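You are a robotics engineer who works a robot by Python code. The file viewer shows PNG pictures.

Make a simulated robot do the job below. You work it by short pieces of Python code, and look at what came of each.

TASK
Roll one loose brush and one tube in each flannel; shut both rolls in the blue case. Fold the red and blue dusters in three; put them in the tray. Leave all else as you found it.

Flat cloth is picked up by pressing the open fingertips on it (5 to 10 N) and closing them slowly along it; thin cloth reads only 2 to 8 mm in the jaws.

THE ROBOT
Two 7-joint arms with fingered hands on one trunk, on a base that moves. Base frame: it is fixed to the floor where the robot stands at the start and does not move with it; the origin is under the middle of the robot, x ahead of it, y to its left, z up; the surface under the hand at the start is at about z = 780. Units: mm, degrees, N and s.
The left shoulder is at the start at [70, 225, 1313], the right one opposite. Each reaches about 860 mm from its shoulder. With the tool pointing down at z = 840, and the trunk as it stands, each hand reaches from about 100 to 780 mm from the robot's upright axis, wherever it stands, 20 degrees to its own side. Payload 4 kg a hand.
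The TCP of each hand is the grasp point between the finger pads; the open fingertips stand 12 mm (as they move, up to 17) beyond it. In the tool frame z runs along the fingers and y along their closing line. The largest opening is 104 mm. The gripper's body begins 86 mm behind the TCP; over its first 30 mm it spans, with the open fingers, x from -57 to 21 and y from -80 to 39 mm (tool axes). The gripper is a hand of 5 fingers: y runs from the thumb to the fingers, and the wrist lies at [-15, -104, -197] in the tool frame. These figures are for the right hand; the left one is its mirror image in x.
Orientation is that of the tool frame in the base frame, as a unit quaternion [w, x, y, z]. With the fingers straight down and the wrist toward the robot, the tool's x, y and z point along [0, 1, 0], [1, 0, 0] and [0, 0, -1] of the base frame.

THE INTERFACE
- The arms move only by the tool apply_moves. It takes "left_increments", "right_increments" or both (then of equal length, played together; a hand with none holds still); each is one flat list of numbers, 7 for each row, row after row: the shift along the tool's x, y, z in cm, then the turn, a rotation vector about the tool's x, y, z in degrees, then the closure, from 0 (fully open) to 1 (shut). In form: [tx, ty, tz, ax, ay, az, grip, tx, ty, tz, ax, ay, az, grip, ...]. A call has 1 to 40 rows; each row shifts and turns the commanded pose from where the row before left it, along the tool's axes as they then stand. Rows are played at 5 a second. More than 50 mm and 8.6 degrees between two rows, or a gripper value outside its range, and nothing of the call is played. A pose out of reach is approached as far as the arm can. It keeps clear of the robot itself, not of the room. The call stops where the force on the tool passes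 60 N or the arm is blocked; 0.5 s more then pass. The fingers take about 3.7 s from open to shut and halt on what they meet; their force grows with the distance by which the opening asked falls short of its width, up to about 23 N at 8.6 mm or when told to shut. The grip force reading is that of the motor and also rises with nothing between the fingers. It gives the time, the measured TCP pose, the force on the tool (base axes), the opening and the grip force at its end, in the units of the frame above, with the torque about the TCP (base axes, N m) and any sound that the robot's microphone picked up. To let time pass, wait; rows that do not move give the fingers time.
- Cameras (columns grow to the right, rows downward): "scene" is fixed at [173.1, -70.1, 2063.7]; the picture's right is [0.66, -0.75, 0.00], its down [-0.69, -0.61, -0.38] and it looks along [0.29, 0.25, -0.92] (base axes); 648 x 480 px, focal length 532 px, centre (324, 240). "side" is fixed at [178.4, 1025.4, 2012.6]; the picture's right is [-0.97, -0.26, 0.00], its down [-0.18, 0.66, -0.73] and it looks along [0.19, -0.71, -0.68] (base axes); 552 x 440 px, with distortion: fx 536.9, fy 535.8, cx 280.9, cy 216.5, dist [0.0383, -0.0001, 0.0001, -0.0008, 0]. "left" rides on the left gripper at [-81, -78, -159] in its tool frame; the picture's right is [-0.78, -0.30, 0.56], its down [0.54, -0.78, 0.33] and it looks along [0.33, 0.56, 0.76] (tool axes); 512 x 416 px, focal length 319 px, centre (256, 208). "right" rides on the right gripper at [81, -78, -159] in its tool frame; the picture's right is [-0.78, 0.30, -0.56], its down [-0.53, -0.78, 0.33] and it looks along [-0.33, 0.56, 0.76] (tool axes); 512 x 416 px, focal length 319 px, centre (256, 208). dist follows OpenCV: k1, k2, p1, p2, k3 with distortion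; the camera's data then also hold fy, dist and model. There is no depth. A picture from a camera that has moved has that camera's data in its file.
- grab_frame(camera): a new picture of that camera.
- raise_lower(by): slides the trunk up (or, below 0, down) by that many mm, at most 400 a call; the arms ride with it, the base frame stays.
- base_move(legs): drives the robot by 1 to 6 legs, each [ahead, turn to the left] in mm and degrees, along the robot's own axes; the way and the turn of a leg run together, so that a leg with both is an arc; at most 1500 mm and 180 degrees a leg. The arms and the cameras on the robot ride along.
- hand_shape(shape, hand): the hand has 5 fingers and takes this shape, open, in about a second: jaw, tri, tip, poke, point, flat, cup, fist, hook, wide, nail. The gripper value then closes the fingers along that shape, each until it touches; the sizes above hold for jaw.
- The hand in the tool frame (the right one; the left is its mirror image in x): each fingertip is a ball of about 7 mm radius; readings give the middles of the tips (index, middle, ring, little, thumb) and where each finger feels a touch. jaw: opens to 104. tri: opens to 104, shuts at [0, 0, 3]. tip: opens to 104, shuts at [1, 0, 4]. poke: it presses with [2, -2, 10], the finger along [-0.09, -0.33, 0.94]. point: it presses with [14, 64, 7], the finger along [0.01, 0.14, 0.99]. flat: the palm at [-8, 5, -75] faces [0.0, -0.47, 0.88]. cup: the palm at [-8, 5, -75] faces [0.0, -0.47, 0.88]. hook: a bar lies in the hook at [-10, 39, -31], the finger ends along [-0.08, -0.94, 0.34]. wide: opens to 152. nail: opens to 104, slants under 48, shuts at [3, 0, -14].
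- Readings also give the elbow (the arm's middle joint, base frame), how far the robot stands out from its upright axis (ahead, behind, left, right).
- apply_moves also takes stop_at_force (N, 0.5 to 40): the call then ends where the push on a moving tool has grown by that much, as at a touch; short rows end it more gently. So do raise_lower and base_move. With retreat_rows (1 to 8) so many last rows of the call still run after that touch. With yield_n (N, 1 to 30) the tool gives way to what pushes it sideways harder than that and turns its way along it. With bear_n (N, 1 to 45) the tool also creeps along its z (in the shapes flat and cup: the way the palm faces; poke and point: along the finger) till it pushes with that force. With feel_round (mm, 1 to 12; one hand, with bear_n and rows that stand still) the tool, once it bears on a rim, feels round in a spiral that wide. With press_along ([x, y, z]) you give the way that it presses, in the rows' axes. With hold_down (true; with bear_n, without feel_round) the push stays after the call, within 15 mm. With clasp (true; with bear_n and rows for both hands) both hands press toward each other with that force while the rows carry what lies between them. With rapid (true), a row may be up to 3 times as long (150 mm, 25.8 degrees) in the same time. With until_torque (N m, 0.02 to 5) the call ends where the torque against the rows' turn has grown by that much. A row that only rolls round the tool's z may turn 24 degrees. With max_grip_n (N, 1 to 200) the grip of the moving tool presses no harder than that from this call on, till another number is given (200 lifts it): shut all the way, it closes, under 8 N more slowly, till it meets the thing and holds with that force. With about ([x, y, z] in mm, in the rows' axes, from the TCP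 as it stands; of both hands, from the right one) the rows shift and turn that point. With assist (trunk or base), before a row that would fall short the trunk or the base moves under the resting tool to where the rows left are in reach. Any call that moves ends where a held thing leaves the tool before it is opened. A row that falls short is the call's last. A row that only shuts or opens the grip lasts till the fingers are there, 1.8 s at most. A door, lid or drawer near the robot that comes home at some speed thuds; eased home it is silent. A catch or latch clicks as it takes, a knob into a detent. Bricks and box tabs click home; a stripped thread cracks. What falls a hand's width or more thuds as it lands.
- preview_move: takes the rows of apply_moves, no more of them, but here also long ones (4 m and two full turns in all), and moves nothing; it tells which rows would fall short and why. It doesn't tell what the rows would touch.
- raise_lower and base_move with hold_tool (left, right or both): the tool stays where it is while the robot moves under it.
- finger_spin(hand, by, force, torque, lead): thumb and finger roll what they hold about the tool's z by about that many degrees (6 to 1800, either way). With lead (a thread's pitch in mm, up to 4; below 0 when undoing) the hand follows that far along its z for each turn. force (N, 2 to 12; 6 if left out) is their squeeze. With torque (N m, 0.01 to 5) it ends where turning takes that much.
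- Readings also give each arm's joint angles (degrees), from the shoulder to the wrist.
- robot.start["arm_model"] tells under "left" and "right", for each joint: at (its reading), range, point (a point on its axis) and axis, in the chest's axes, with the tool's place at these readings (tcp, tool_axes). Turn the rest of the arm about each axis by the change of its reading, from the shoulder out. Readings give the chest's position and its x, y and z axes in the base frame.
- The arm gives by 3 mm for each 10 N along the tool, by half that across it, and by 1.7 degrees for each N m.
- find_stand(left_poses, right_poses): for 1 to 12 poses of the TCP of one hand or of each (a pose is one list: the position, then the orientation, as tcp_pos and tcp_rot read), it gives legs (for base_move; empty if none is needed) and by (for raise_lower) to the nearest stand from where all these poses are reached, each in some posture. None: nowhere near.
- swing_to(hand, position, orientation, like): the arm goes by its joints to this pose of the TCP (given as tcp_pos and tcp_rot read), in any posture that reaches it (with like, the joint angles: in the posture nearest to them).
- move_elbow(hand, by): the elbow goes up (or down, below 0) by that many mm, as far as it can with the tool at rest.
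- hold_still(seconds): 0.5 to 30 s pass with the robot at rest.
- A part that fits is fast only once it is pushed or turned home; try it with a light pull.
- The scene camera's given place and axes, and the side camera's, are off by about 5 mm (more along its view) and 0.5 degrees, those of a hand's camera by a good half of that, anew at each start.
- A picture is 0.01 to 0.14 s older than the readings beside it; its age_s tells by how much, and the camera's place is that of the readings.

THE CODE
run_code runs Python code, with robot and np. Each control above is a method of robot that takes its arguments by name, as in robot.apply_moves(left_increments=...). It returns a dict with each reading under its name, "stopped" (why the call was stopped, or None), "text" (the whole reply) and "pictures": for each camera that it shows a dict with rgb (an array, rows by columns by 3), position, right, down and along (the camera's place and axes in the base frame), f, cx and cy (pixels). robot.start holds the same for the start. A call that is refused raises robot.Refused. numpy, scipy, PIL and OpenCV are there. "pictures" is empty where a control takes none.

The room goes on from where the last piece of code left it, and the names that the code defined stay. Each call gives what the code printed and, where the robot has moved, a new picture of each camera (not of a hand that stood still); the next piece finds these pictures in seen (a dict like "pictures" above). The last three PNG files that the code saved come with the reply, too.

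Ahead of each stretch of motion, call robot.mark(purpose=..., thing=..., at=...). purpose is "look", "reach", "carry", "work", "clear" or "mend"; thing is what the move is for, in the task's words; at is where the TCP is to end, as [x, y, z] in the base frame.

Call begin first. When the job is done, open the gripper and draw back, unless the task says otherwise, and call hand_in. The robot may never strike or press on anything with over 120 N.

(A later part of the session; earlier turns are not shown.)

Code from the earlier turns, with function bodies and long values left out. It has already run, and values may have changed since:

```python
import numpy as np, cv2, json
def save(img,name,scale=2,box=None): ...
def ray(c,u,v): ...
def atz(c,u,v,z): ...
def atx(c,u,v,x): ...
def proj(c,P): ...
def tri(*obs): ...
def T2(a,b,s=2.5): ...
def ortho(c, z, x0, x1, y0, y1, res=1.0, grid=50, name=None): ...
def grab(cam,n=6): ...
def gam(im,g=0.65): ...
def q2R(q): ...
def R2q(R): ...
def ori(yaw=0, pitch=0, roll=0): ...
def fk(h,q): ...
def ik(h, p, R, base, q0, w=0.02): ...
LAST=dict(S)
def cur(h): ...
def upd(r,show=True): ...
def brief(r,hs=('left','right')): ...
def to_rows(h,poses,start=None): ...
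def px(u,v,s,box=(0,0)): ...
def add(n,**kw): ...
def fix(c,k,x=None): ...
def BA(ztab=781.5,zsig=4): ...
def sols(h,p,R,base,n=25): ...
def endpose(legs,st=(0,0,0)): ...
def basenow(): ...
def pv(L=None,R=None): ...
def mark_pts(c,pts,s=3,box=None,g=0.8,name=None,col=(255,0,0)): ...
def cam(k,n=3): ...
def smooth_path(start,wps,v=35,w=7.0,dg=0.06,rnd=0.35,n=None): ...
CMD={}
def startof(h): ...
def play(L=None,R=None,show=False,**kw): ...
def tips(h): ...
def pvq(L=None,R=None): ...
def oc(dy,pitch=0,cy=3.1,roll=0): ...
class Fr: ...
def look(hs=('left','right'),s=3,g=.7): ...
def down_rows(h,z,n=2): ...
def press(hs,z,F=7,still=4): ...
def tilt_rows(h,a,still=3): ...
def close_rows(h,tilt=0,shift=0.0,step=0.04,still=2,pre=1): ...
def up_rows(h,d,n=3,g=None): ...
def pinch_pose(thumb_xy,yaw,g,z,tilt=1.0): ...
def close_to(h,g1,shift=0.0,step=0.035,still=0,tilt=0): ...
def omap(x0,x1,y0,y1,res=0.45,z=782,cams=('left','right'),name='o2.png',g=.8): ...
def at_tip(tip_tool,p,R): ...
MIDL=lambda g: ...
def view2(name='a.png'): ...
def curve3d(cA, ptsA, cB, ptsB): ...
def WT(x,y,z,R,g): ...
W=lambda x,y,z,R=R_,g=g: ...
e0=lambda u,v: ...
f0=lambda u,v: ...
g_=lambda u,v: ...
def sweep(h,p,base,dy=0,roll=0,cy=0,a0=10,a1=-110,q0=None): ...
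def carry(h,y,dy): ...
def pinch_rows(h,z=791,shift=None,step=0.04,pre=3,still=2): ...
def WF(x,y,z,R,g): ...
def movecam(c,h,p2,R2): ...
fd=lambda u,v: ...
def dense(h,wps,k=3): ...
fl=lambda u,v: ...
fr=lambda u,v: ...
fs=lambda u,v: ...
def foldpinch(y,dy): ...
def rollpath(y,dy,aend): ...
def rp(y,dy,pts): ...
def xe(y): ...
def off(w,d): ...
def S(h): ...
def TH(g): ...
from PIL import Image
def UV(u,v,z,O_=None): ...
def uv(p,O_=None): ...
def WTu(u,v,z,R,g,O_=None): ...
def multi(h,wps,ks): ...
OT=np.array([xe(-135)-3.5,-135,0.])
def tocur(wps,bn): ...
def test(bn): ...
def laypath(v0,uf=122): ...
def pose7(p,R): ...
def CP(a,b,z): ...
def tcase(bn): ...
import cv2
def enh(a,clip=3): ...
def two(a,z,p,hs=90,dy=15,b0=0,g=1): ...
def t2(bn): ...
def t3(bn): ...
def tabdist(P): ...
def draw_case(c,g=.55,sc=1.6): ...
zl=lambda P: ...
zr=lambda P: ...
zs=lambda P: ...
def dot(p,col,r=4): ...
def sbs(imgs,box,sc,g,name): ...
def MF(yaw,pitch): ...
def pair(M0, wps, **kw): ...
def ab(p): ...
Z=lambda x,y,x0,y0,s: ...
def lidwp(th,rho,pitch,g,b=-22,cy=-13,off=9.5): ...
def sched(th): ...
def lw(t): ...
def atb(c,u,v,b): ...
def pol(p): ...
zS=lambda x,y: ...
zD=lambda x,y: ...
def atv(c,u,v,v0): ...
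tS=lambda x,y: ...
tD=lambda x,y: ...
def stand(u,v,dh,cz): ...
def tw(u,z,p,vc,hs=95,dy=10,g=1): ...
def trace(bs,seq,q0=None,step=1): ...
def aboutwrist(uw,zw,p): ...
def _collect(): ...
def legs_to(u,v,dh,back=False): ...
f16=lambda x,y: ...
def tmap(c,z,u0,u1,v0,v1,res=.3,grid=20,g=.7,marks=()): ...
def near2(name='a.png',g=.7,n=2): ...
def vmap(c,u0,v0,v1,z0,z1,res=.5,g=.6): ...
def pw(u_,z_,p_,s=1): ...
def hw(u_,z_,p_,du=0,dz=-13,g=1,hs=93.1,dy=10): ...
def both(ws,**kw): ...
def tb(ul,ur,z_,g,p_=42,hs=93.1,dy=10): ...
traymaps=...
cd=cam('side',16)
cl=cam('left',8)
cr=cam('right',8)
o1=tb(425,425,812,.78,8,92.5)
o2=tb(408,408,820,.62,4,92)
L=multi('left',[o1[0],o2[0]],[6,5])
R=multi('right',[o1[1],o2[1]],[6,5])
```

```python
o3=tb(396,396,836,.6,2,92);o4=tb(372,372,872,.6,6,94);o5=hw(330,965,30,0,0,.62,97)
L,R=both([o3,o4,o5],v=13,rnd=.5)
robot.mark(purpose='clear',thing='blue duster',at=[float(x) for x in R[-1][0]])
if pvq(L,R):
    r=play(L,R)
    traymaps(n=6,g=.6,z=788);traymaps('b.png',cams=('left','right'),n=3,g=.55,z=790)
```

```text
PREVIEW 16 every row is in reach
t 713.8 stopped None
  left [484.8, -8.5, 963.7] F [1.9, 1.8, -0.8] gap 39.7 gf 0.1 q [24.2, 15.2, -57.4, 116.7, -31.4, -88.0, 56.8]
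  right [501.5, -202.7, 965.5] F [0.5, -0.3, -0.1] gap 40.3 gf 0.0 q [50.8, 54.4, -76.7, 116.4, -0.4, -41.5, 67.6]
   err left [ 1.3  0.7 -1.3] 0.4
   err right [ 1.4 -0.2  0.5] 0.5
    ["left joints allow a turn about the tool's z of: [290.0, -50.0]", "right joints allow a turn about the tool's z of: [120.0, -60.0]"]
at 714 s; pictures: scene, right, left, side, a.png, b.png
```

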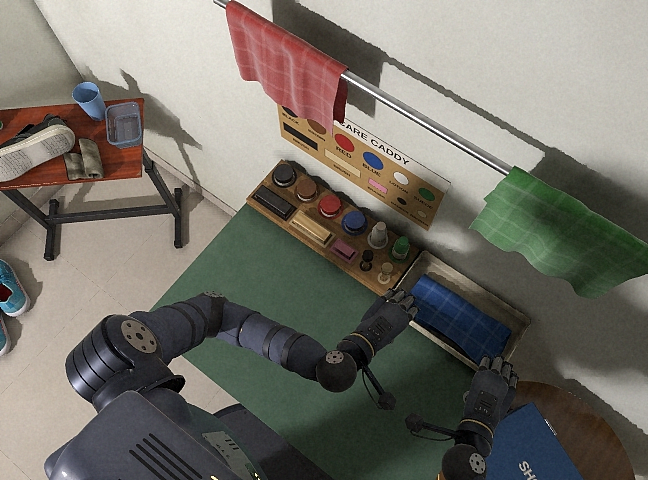

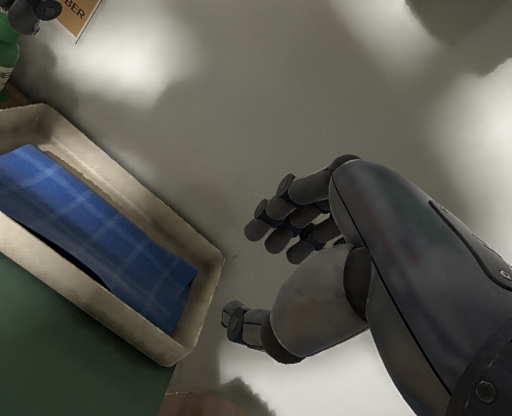

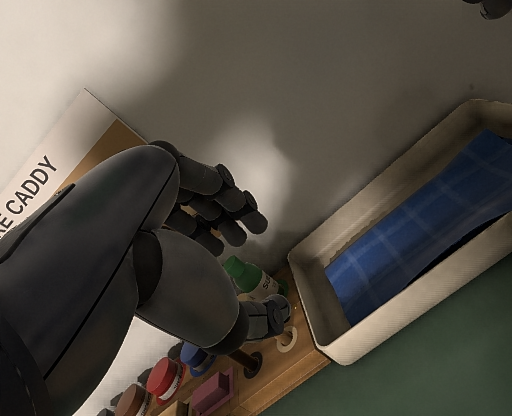

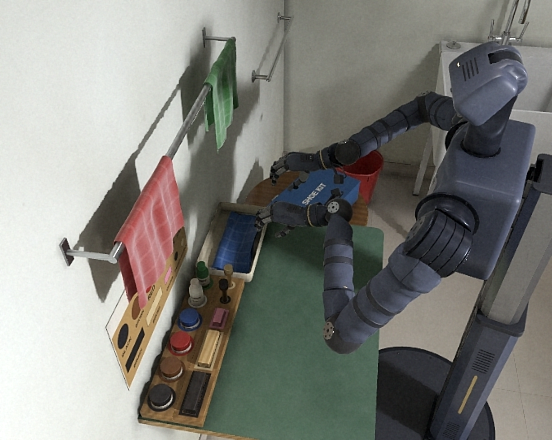

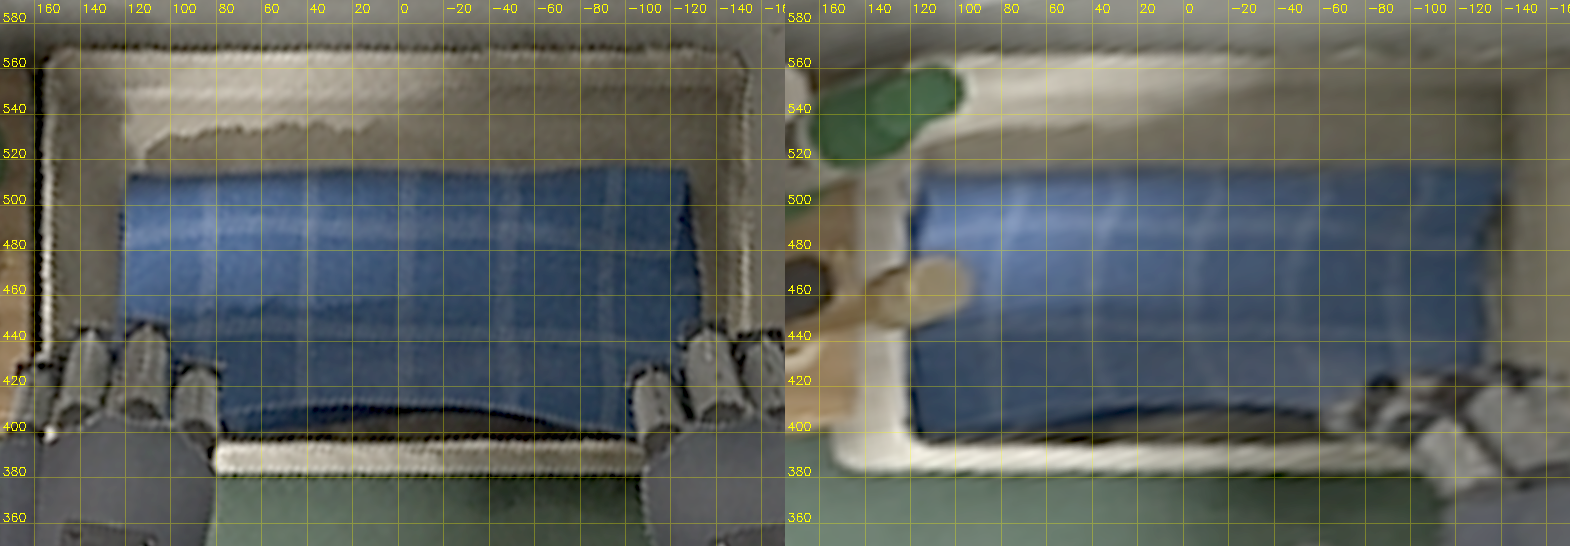

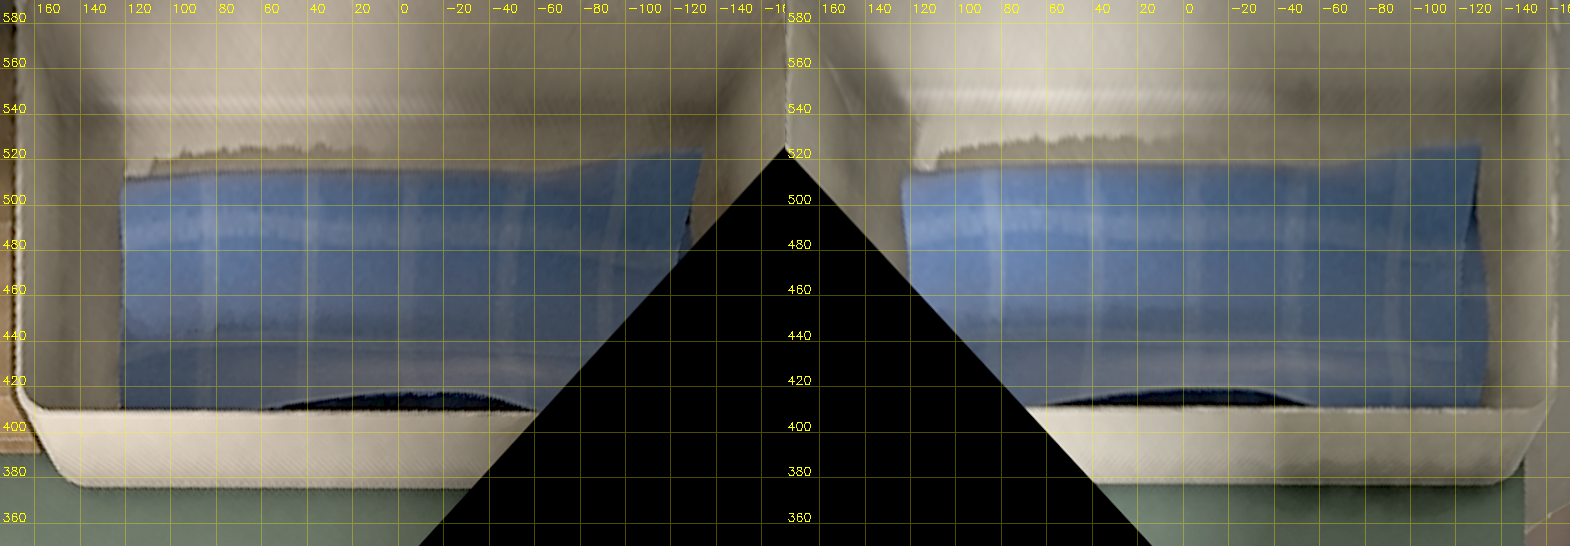

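```python
w3=tw(468,1240,135,488,95,10,.7);w2=tw(455,1168,135,488,95,10,.62)
trace(stand(-180,290,14,1262),[tw(330,965,30,380),tw(390,1030,75,440),tw(440,1120,115,480),w2,w3])
robot.mark(purpose='reach',thing='red duster',at=[float(x) for x in w3[1][0]])
r=robot.base_move(legs=[[-150,0],[0,48.2],[164,-19.2]]);upd(r,False);brief(r);CMD.clear()
print(LAST['robot x, y, heading'],uv(np.array(basenow()[:2]+(0,)),OT),uv(cur('left')[0],OT),uv(cur('right')[0],OT))
```

```text
left 0 [31, 35, -57, 119, -4, -56, 49] 0.0 elbow [ -61.  733. 1028.] wrist [ 144.  508. 1086.]
left 1 [40, 42, -76, 100, -82, -51, 119] 0.0 elbow [ -51.  766. 1067.] wrist [173. 568. 984.]
left 2 [53, 26, -82, 61, -110, -85, 150] 0.0 elbow [  41.  706. 1079.] wrist [304. 608. 946.]
left 3 [60, 5, -81, 19, -112, -108, 169] 0.1 elbow [ 110.  604. 1100.] wrist [386. 616. 958.]
left 4 [65, 14, -81, 38, -112, -98, 161] 0.0 elbow [ 107.  653. 1128.] wrist [ 399.  616. 1030.]
right 0 [40, 39, -76, 129, -18, -92, 78] 0.0 elbow [ 160.  -57. 1060.] wrist [ 145.  252. 1086.]
right 1 [47, 28, -92, 104, -65, -93, 90] 0.0 elbow [ 187.   10. 1055.] wrist [174. 312. 984.]
right 2 [58, 15, -99, 70, -89, -101, 105] 0.0 elbow [ 223.   88. 1088.] wrist [304. 352. 946.]
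right 3 [63, 7, -101, 47, -97, -109, 115] 0.0 elbow [ 231.  138. 1109.] wrist [386. 360. 958.]
right 4 [70, 12, -100, 57, -95, -103, 111] 0.0 elbow [ 251.  114. 1148.] wrist [ 399.  360. 1030.]
t 718.8 stopped None
  left [431.0, 355.4, 963.1] F [0.1, 2.2, -0.6] gap 39.7 gf 0.1 q [24.1, 15.2, -57.4, 116.6, -31.8, -87.8, 56.8]
  right [540.3, 194.4, 964.9] F [-0.7, -0.5, 0.5] gap 40.9 gf 0.0 q [50.7, 54.3, -76.5, 116.5, -0.2, -41.6, 67.5]
[-41.5, 139.7, 19.5] [-180.  290.    0.] [309. 466. 963.] [404. 296. 965.]
at 719 s; pictures: scene, right, left, side
```

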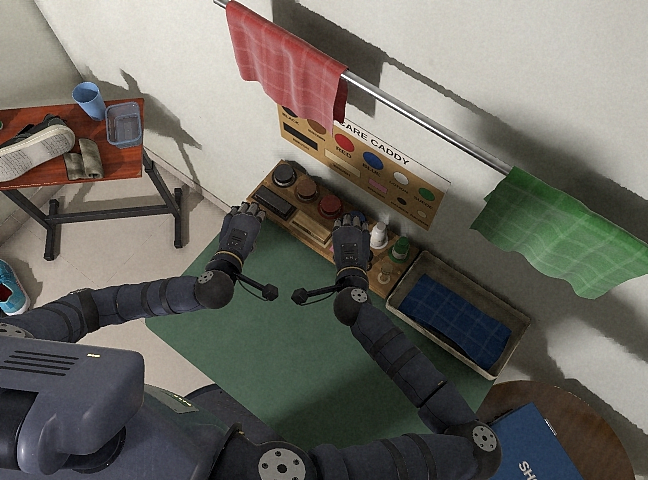

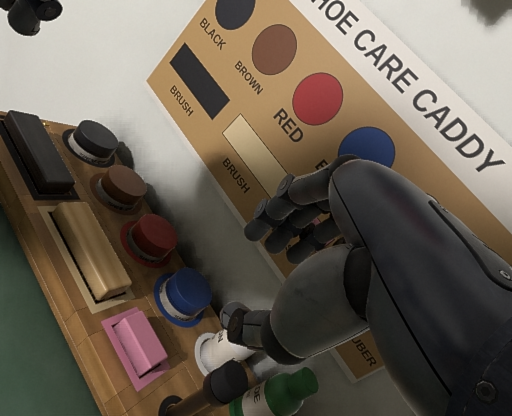

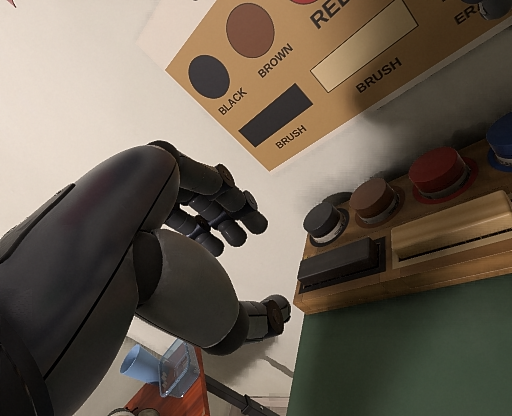

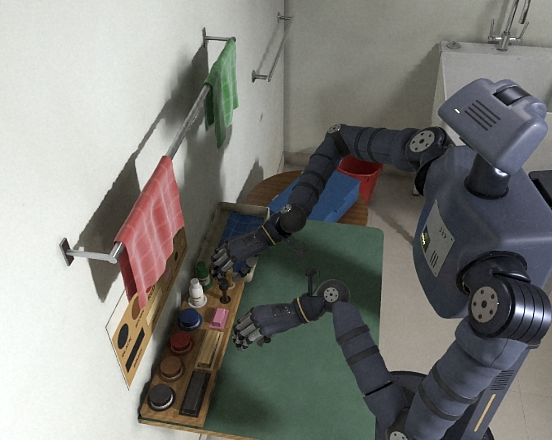

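```python
VC=488
w1=((UV(365,535,1075,OT),oc(-10,80,15),.62),(UV(410,352,1075,OT),oc(10,80,15),.62))
w2=tw(450,1180,133,488,95,10,.62)
L,R=both([w1,w2],v=28,w=6,rnd=.6)
w3=tw(470,1243,135,488,95,10,.7)
print(len(L),np.round([np.linalg.norm(a[0]-b_[0]) for a,b_ in zip(L,R)]))
if pvq(L+[w3[0]],R+[w3[1]]):
    robot.mark(purpose='reach',thing='red duster',at=[float(x) for x in w3[1][0]])
    r=play(L,R)
    cl=cam('left',4);cr=cam('right',4)
    mk=list(tips('left'))+list(tips('right'))
    Image.fromarray(np.vstack([tmap(c,1219,425,525,340,640,.22,marks=mk) for c in (cl,cr)])).save('a.png')
    print([uv(t,OT) for t in mk])
```

```text
20 [194. 193. 192. 191. 190. 189. 189. 189. 188. 188. 188. 188. 188. 188. 188. 188. 189. 189. 190. 190.]
PREVIEW 21 every row is in reach
t 723.3 stopped None
  left [560.1, 484.4, 1180.5] F [-5.4, 1.8, -2.0] gap 39.7 gf 0.1 q [55.5, 10.7, -66.6, 34.3, -127.1, -98.1, 163.9]
  right [575.7, 295.3, 1181.2] F [-1.5, -1.5, 1.3] gap 40.9 gf 0.1 q [51.8, 10.8, -74.3, 55.7, -119.7, -94.5, 114.4]
   err left [-1.6  0.1  0.5] 0.2
   err right [-2.2  0.3  1.2] 0.2
    ["left joints allow a turn about the tool's z of: [160.0, -10.0]", "right joints allow a turn about the tool's z of: [60.0, -280.0]"]
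[array([ 435.,  573., 1201.]), array([ 432.,  589., 1204.]), array([ 428.,  606., 1203.]), array([ 415.,  619., 1199.]), array([ 470.,  588., 1163.]), array([ 433.,  404., 1202.]), array([ 431.,  387., 1204.]), array([ 427.,  371., 1204.]), array([ 414.,  357., 1200.]), array([ 469.,  388., 1163.])]
at 723 s; pictures: scene, right, left, side, a.png
```

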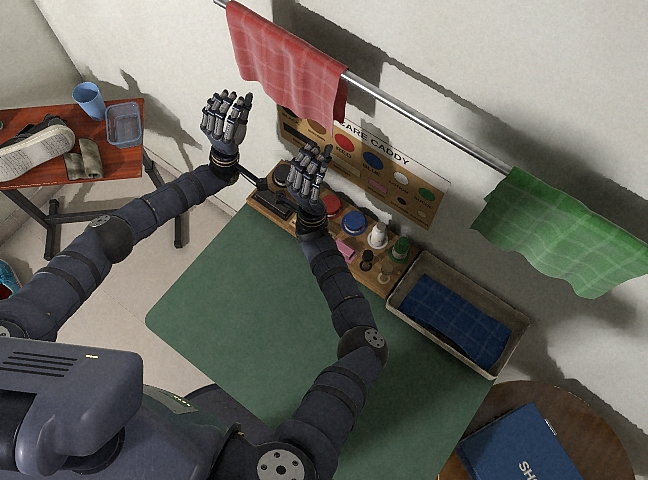

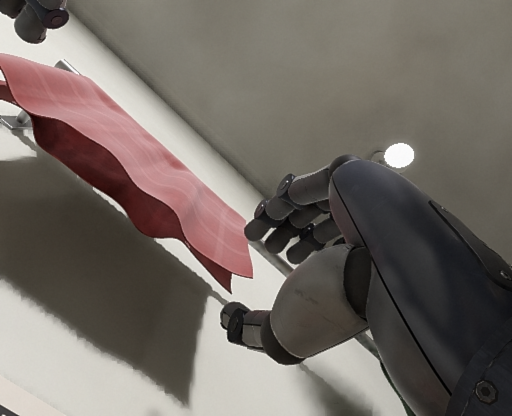

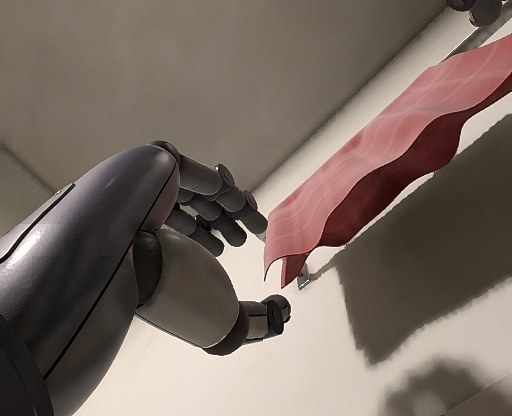

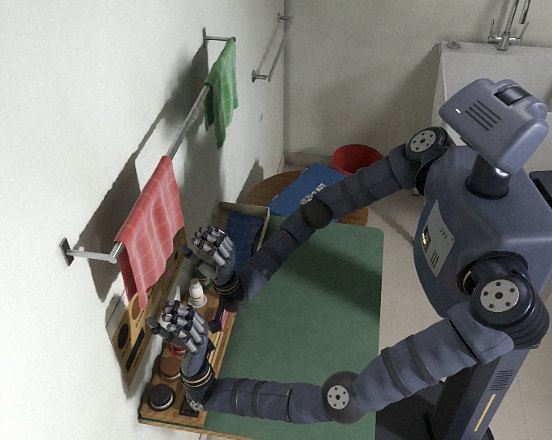

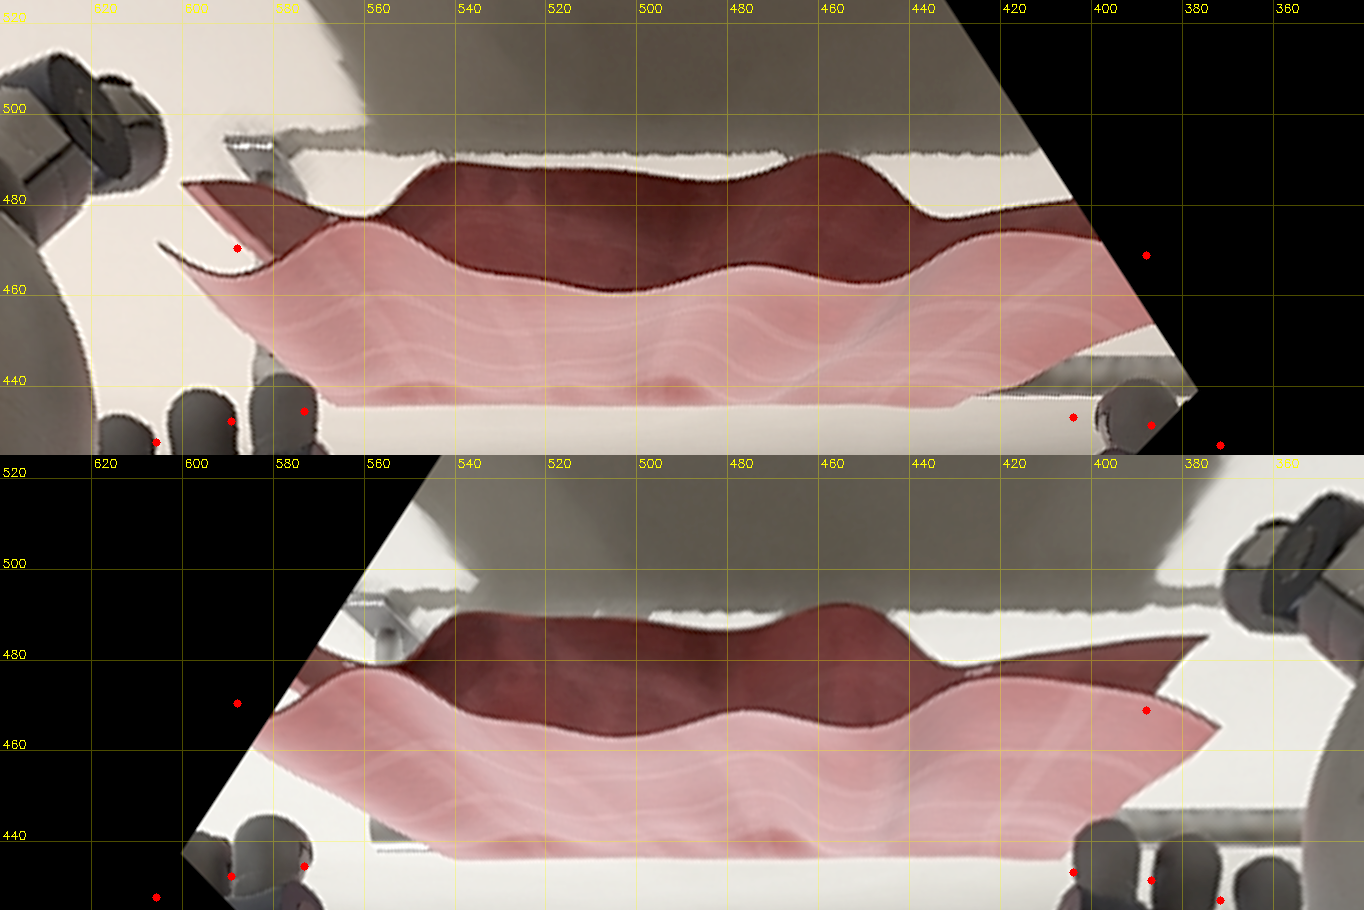

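```python
cs=cam('scene',6);cd=cam('side',6)
print('FL',uv(tri((cl,264.5,281.5),(cs,*zS(143,303)),(cd,*zD(365,1157)))[0],OT),'FR',uv(tri((cr,253,277),(cs,*zS(511,550)),(cd,*zD(537,822)))[0],OT),'BL',uv(tri((cl,281,289),(cd,*zD(318,1130)))[0],OT),'BR',uv(tri((cr,232,293),(cs,*zS(557,490)))[0],OT))
Rl=oc(-10,135,4.9);Rr=oc(10,135,4.9)
ws=[(WTu(477,585,1203,Rl,.66,OT),WTu(482,391,1203,Rr,.66,OT)),(WTu(477,585,1221,Rl,.68,OT),WTu(482,391,1221,Rr,.68,OT)),(WTu(474,585,1227,Rl,.68,OT),WTu(475,391,1227,Rr,.68,OT)),(WTu(472,585,1234,Rl,.68,OT),WTu(472,391,1234,Rr,.68,OT))]
L=multi('left',[w_[0] for w_ in ws],[5,4,3,3]);R=multi('right',[w_[1] for w_ in ws],[5,4,3,3])
if pvq(L,R):
    robot.mark(purpose='reach',thing='red duster',at=[float(x) for x in R[-1][0]])
    r=play(L,R);near2()
    print([uv(t,OT) for t in list(tips('left'))+list(tips('right'))])
```

```text
FL [ 473.  603. 1217.] FR [ 464.  374. 1217.] BL [ 492.  605. 1236.] BR [ 492.  368. 1238.]
PREVIEW 15 every row is in reach
t 726.5 stopped None
  left [563.6, 483.0, 1250.7] F [-5.3, 1.1, -3.2] gap 34.2 gf 0.1 q [59.1, 15.3, -65.6, 46.2, -125.6, -90.7, 159.3]
  right [579.8, 297.1, 1250.6] F [-2.0, -0.9, -1.0] gap 33.9 gf 0.0 q [56.4, 14.1, -72.4, 64.5, -118.0, -87.5, 110.6]
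   err left [-1.4  0.7  1.2] 0.2
   err right [-1.  -0.4  1.1] 0.4
    ["left joints allow a turn about the tool's z of: [150.0, -20.0]", "right joints allow a turn about the tool's z of: [70.0, -80.0]"]
[array([ 439.,  571., 1270.]), array([ 437.,  588., 1272.]), array([ 431.,  605., 1272.]), array([ 420.,  619., 1265.]), array([ 472.,  586., 1236.]), array([ 440.,  405., 1269.]), array([ 436.,  388., 1271.]), array([ 431.,  372., 1270.]), array([ 420.,  359., 1266.]), array([ 472.,  391., 1235.])]
at 727 s; pictures: scene, right, left, side, a.png
```

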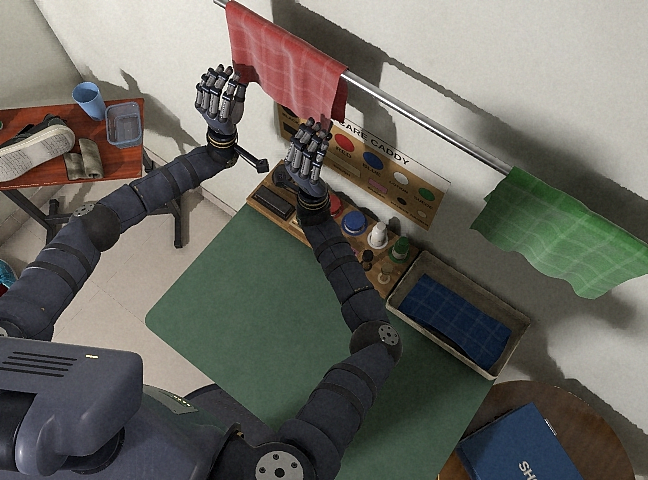

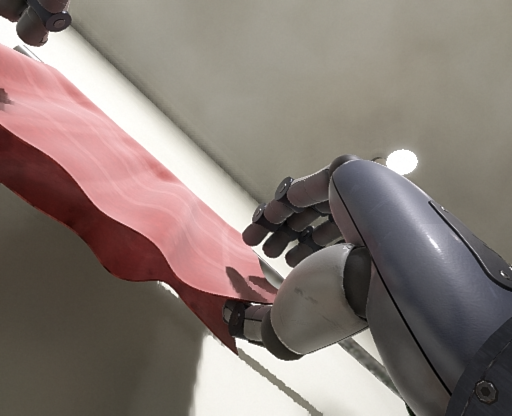

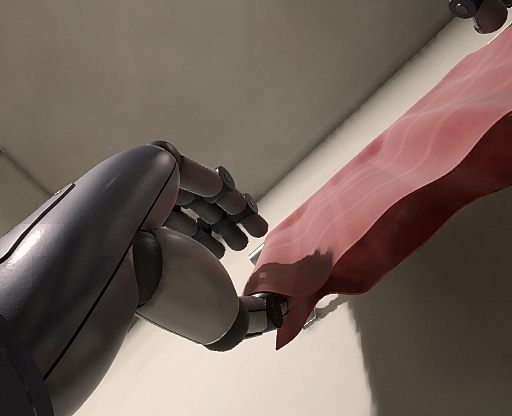

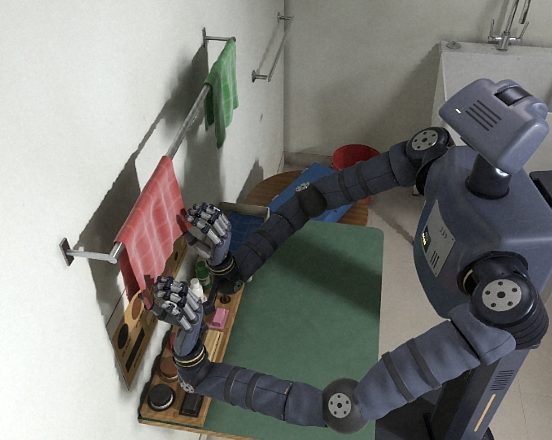

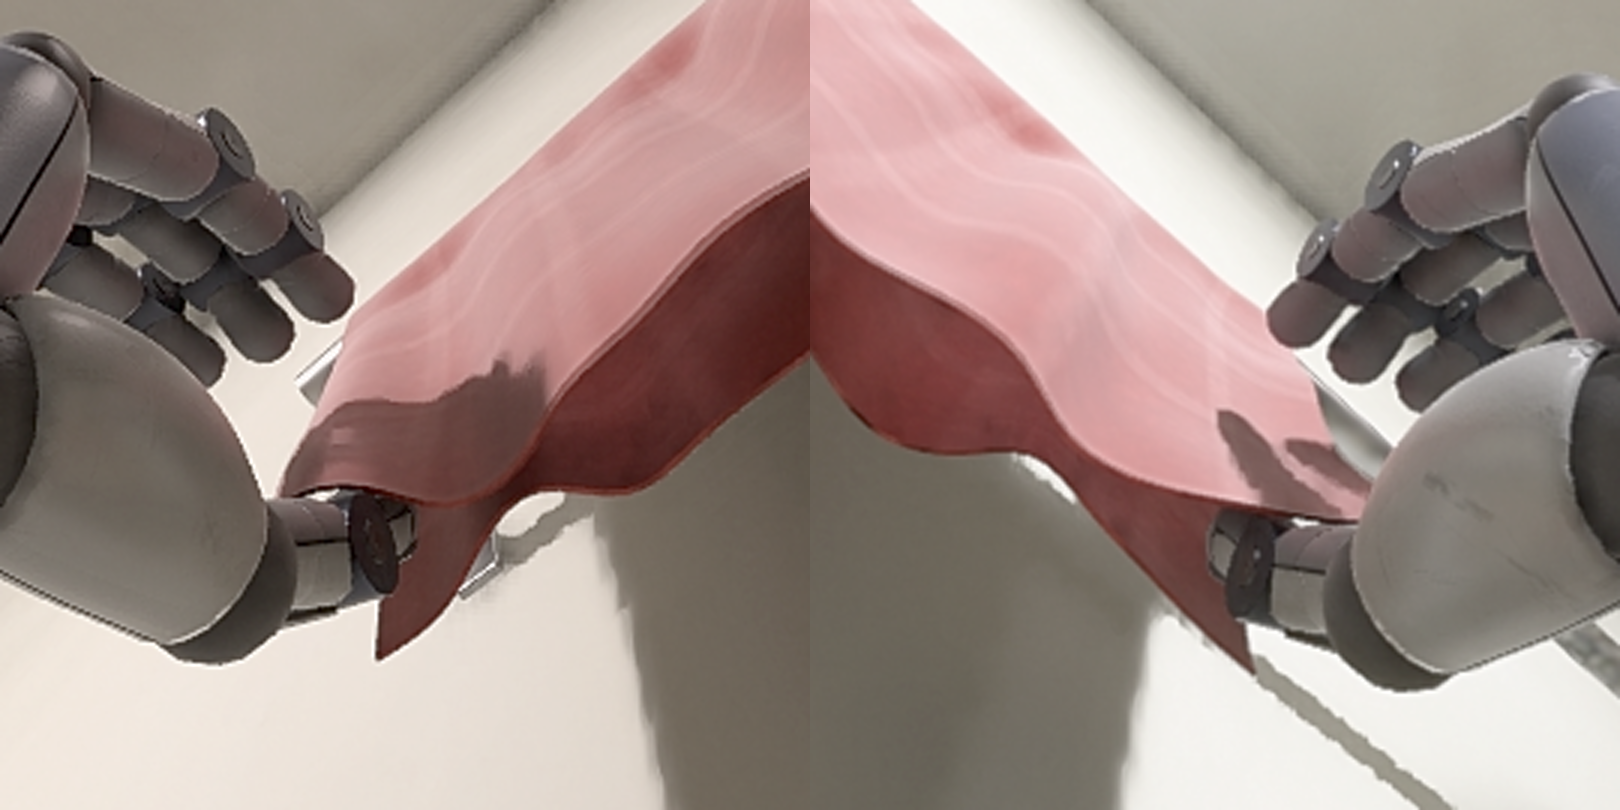

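```python
a3=WTu(470,584,1232,Rl,1,OT);b3=WTu(470,392,1232,Rr,1,OT)
L=multi('left',[a3,a3],[8,3]);R=multi('right',[b3,b3],[8,3])
robot.mark(purpose='reach',thing='red duster',at=[float(x) for x in b3[0]])
r=play(L,R);near2();print(LAST['left_fingertips'],LAST['right_fingertips'])
```

```text
t 729.6 stopped None
  left [573.2, 485.6, 1236.3] F [-5.2, 1.1, -3.0] gap 3.8 gf 23.1 q [60.0, 11.5, -66.0, 37.5, -125.9, -94.2, 162.9]
  right [588.8, 296.2, 1236.5] F [-5.2, -2.4, 3.2] gap 0.0 gf 22.9 q [56.2, 12.8, -72.7, 59.9, -118.5, -89.6, 113.3]
   err left [-1.2  0.6  0.4] 0.2
   err right [-1.7 -0.3  0.6] 0.4
    ['left_mean force: [-5.21, 1.16, -2.96]', 'right_mean force: [-3.48, -1.54, 3.23]', "left joints allow a turn about the tool's z of: [150.0, -10.0]", "right joints allow a turn about the tool's z of: [60.0, -80.0]"]
[[-3.4, 8.4, 3.4], [11.7, 8.3, 2.7], [28.2, 4.9, 0.2], [42.4, 5.9, -12.0], [0.6, 0.5, -1.7]] [[7.6, 4.7, 4.9], [-12.7, 0.4, 3.6], [-28.5, -0.7, 0.0], [-42.6, 1.9, -12.3], [0.1, -3.8, 2.8]]
at 730 s; pictures: scene, right, left, side, a.png
```

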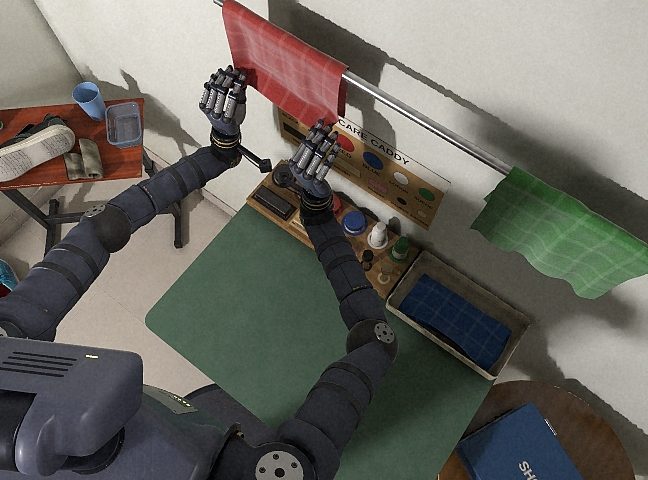

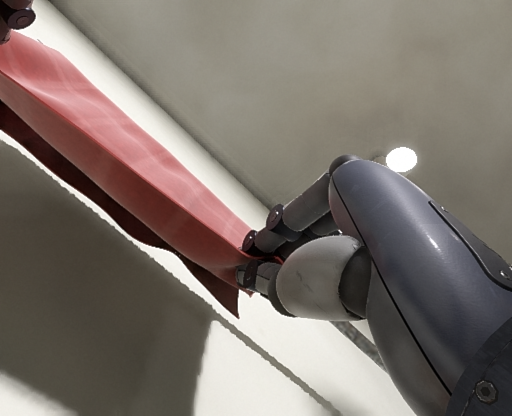

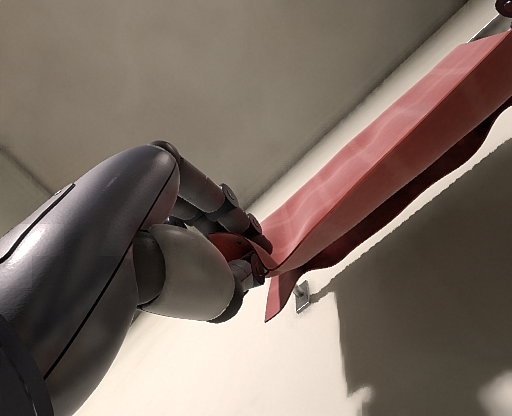

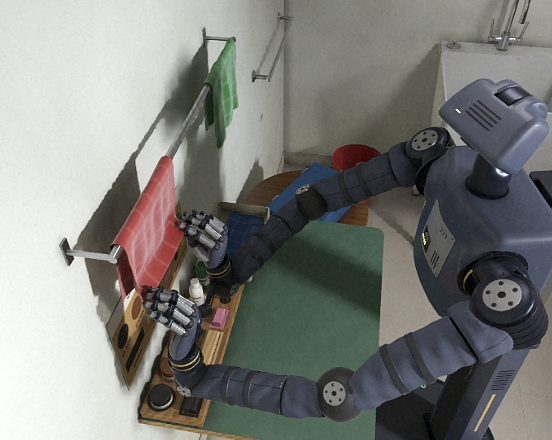

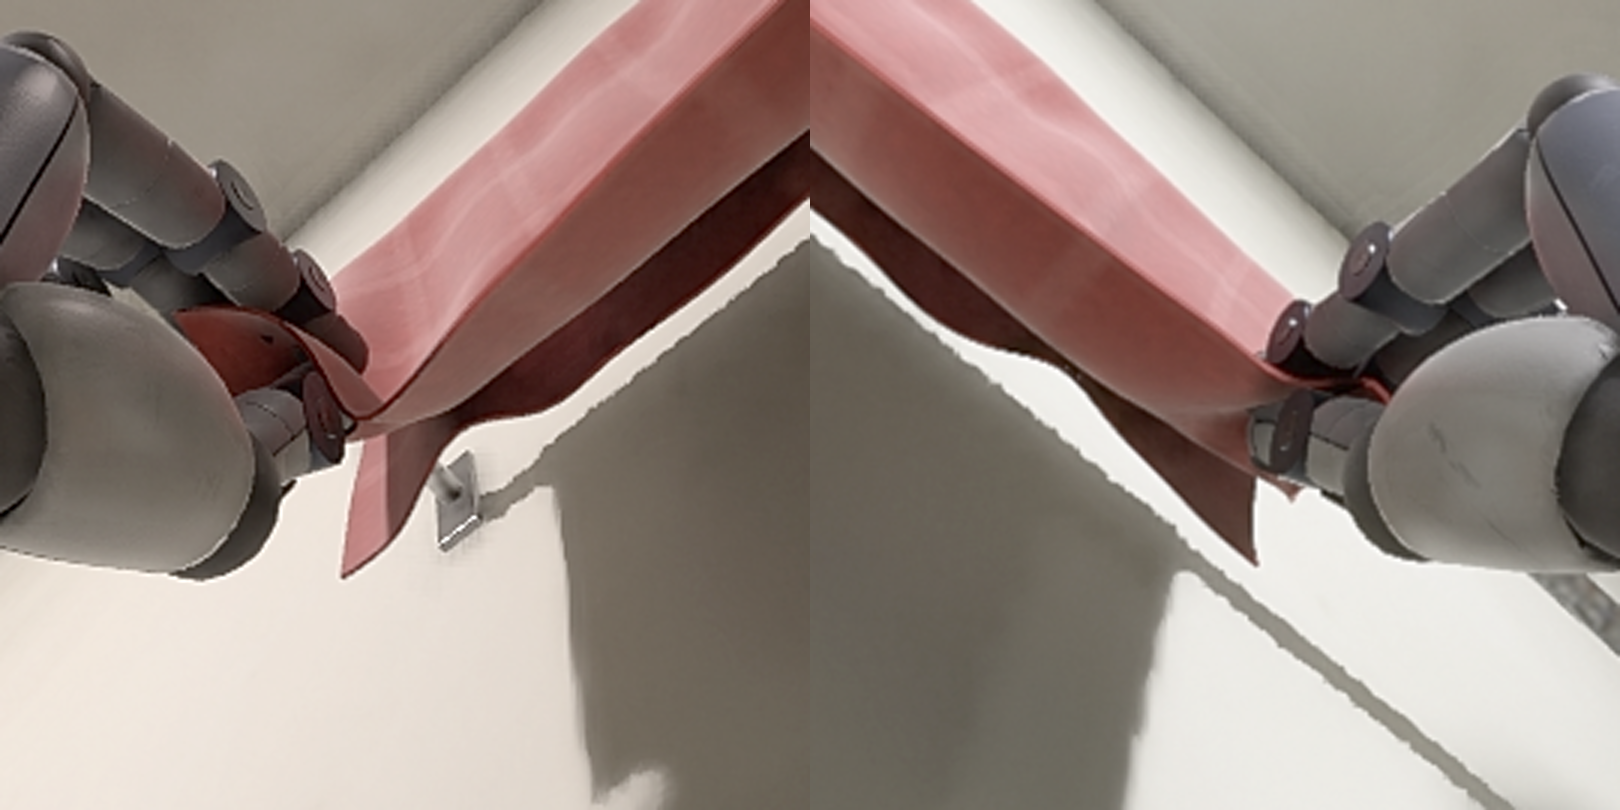

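```python
save(cam('scene',3),'a.png',2); save(cam('side',3),'b.png',2)
near2('c.png')
vc=(uv(cur('left')[0],OT)[1]+uv(cur('right')[0],OT)[1])/2
print(uv(cur('left')[0],OT),uv(cur('right')[0],OT),vc)
L,R=pair(MF(4.9,135),[(UV(420,vc,1228,OT),MF(4.9,112),1),(UV(372,vc,1218,OT),MF(4.9,85),1)],v=14,w=4.5,rnd=.5)
print(len(L)); pvq(L,R)
trace(basenow(),list(zip(L,R)),step=3)
```

```text
[ 462.  583. 1236.] [ 461.  393. 1236.] 488.0
13
PREVIEW 13 every row is in reach
left 0 [59, 14, -66, 42, -126, -92, 161] 0.0 elbow [  88.  655. 1103.] wrist [ 386.  616. 1027.]
left 3 [53, 28, -66, 71, -119, -73, 150] 0.0 elbow [  30.  721. 1088.] wrist [ 319.  616. 1044.]
left 6 [48, 38, -63, 91, -108, -58, 139] 0.0 elbow [ -18.  761. 1089.] wrist [ 255.  616. 1071.]
left 9 [45, 46, -60, 107, -89, -46, 124] 0.0 elbow [ -57.  789. 1100.] wrist [ 201.  616. 1105.]
left 12 [45, 52, -60, 116, -70, -42, 111] 0.0 elbow [ -77.  807. 1118.] wrist [ 167.  616. 1135.]
right 0 [56, 13, -73, 61, -118, -89, 113] 0.0 elbow [ 220.  104. 1085.] wrist [ 386.  361. 1027.]
right 3 [50, 18, -70, 81, -108, -79, 100] 0.0 elbow [ 205.   72. 1063.] wrist [ 319.  361. 1044.]
right 6 [45, 19, -67, 96, -96, -72, 86] 0.0 elbow [ 187.   59. 1044.] wrist [ 256.  361. 1071.]
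right 9 [41, 18, -64, 109, -82, -71, 70] 0.0 elbow [ 171.   61. 1027.] wrist [ 201.  361. 1105.]
right 12 [39, 16, -62, 116, -72, -73, 59] 0.0 elbow [ 162.   73. 1017.] wrist [ 167.  361. 1135.]
at 730 s; pictures: scene, side, a.png, b.png, c.png
```

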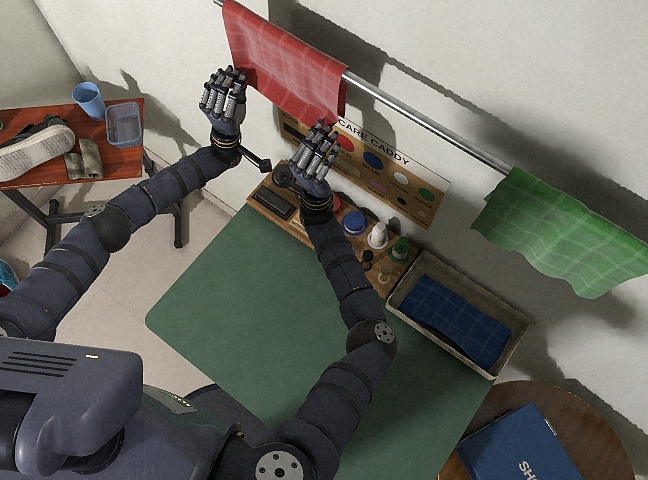

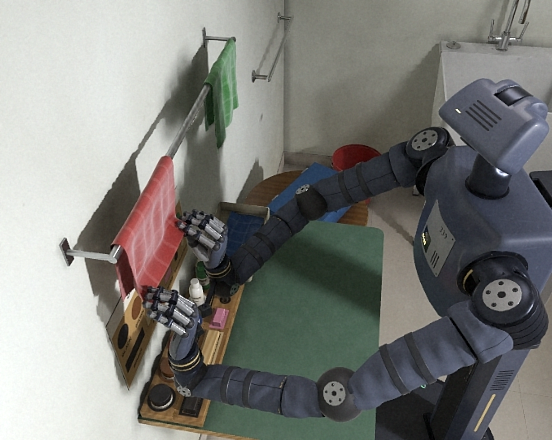

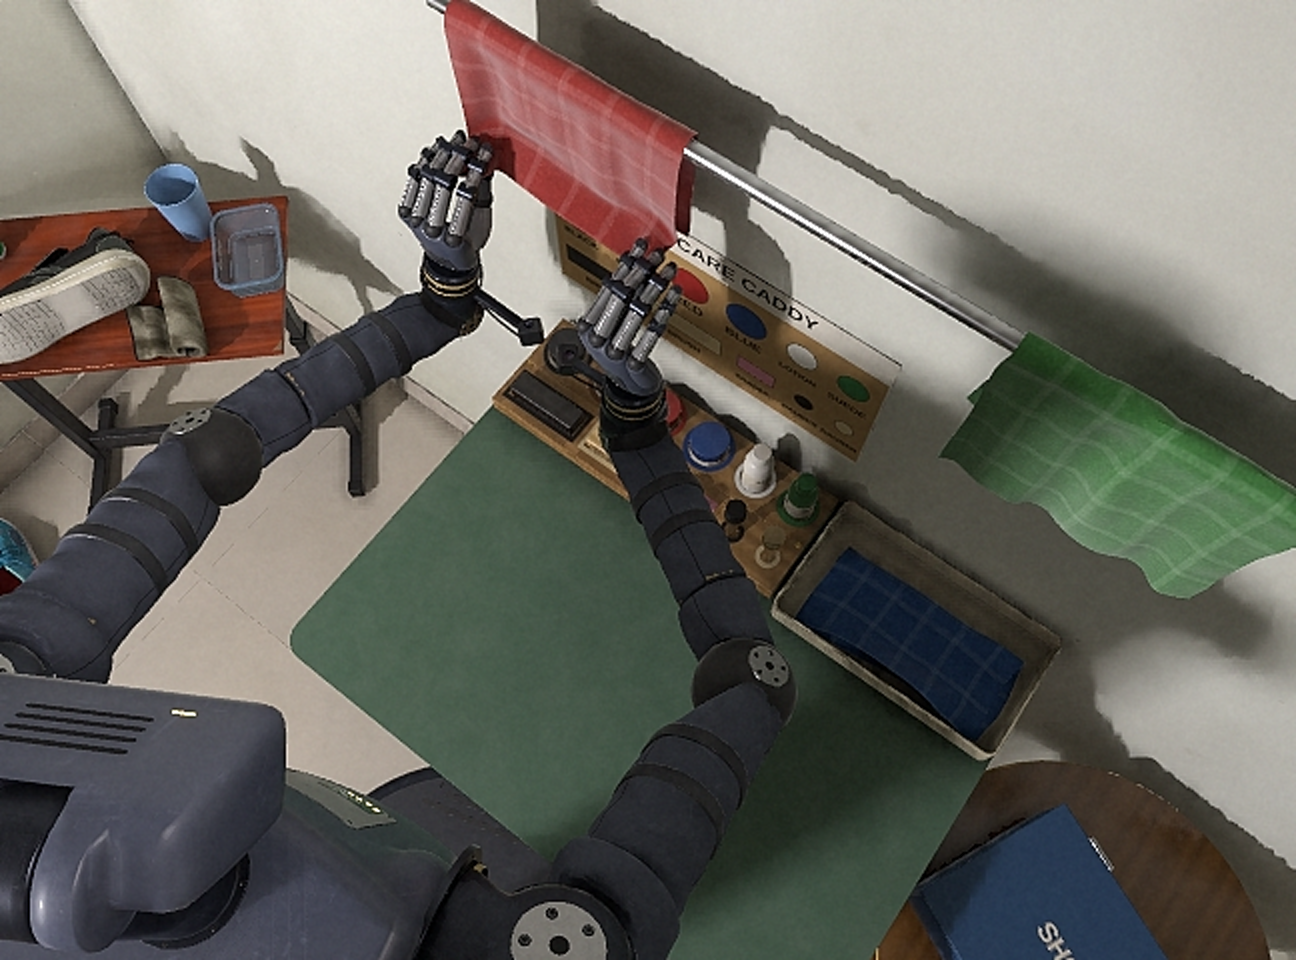

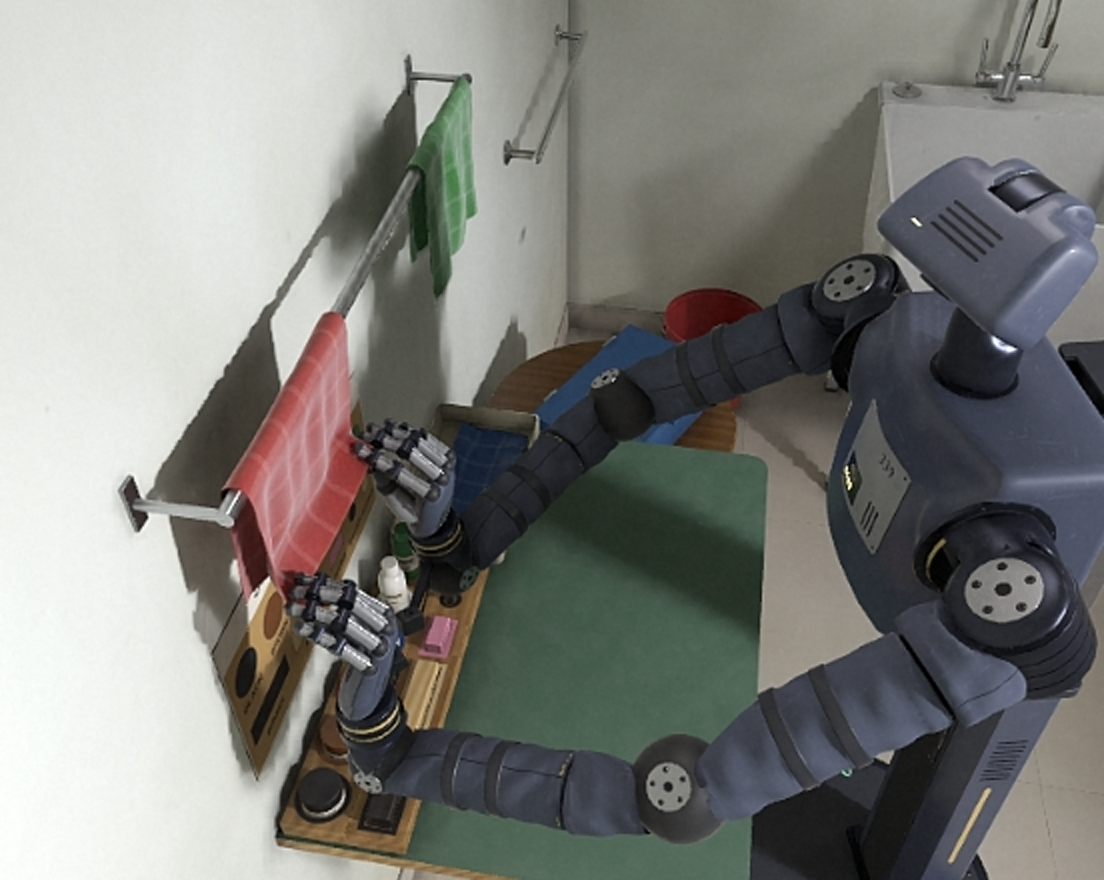

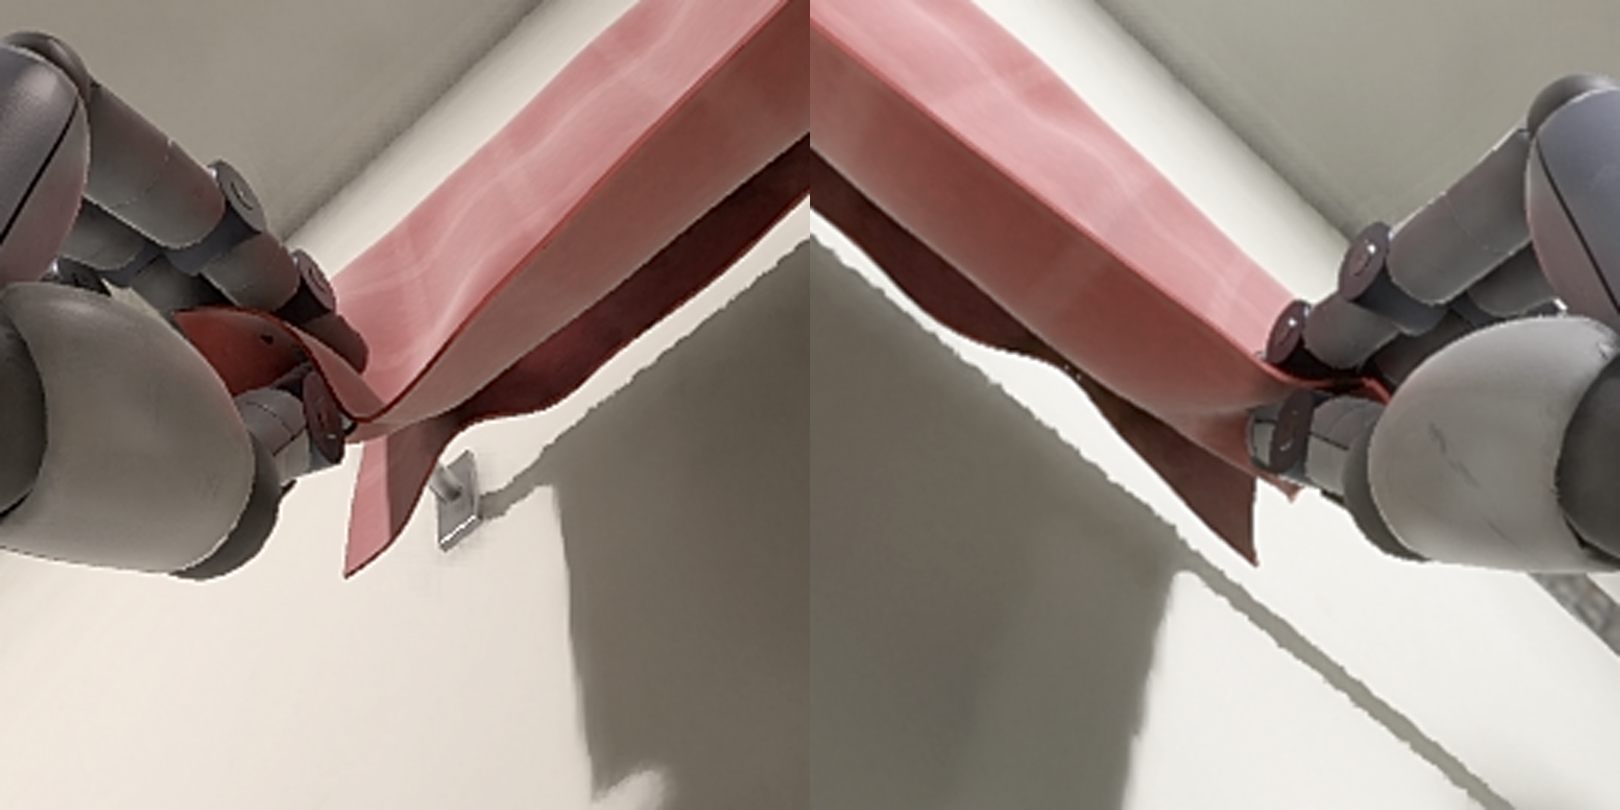

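```python
robot.mark(purpose='carry',thing='red duster',at=UV(372,vc,1218,OT).tolist())
r=play(L,R)
near2('c.png')
```

```text
t 732.9 stopped None
  left [482.1, 478.3, 1218.3] F [-0.4, 0.9, -1.2] gap 2.9 gf 23.5 q [42.1, 50.9, -55.8, 116.5, -70.7, -39.6, 109.5]
  right [498.1, 289.0, 1218.5] F [-1.7, 0.6, 2.6] gap 0.0 gf 23.2 q [37.0, 14.9, -61.0, 116.2, -72.5, -71.7, 58.5]
   err left [-1.9  1.   0.3] 0.3
   err right [-2.   0.3  0.5] 0.4
    ["left joints allow a turn about the tool's z of: [110.0, -150.0]", "right joints allow a turn about the tool's z of: [60.0, -260.0]"]
at 734 s; pictures: scene, right, left, side, c.png
```

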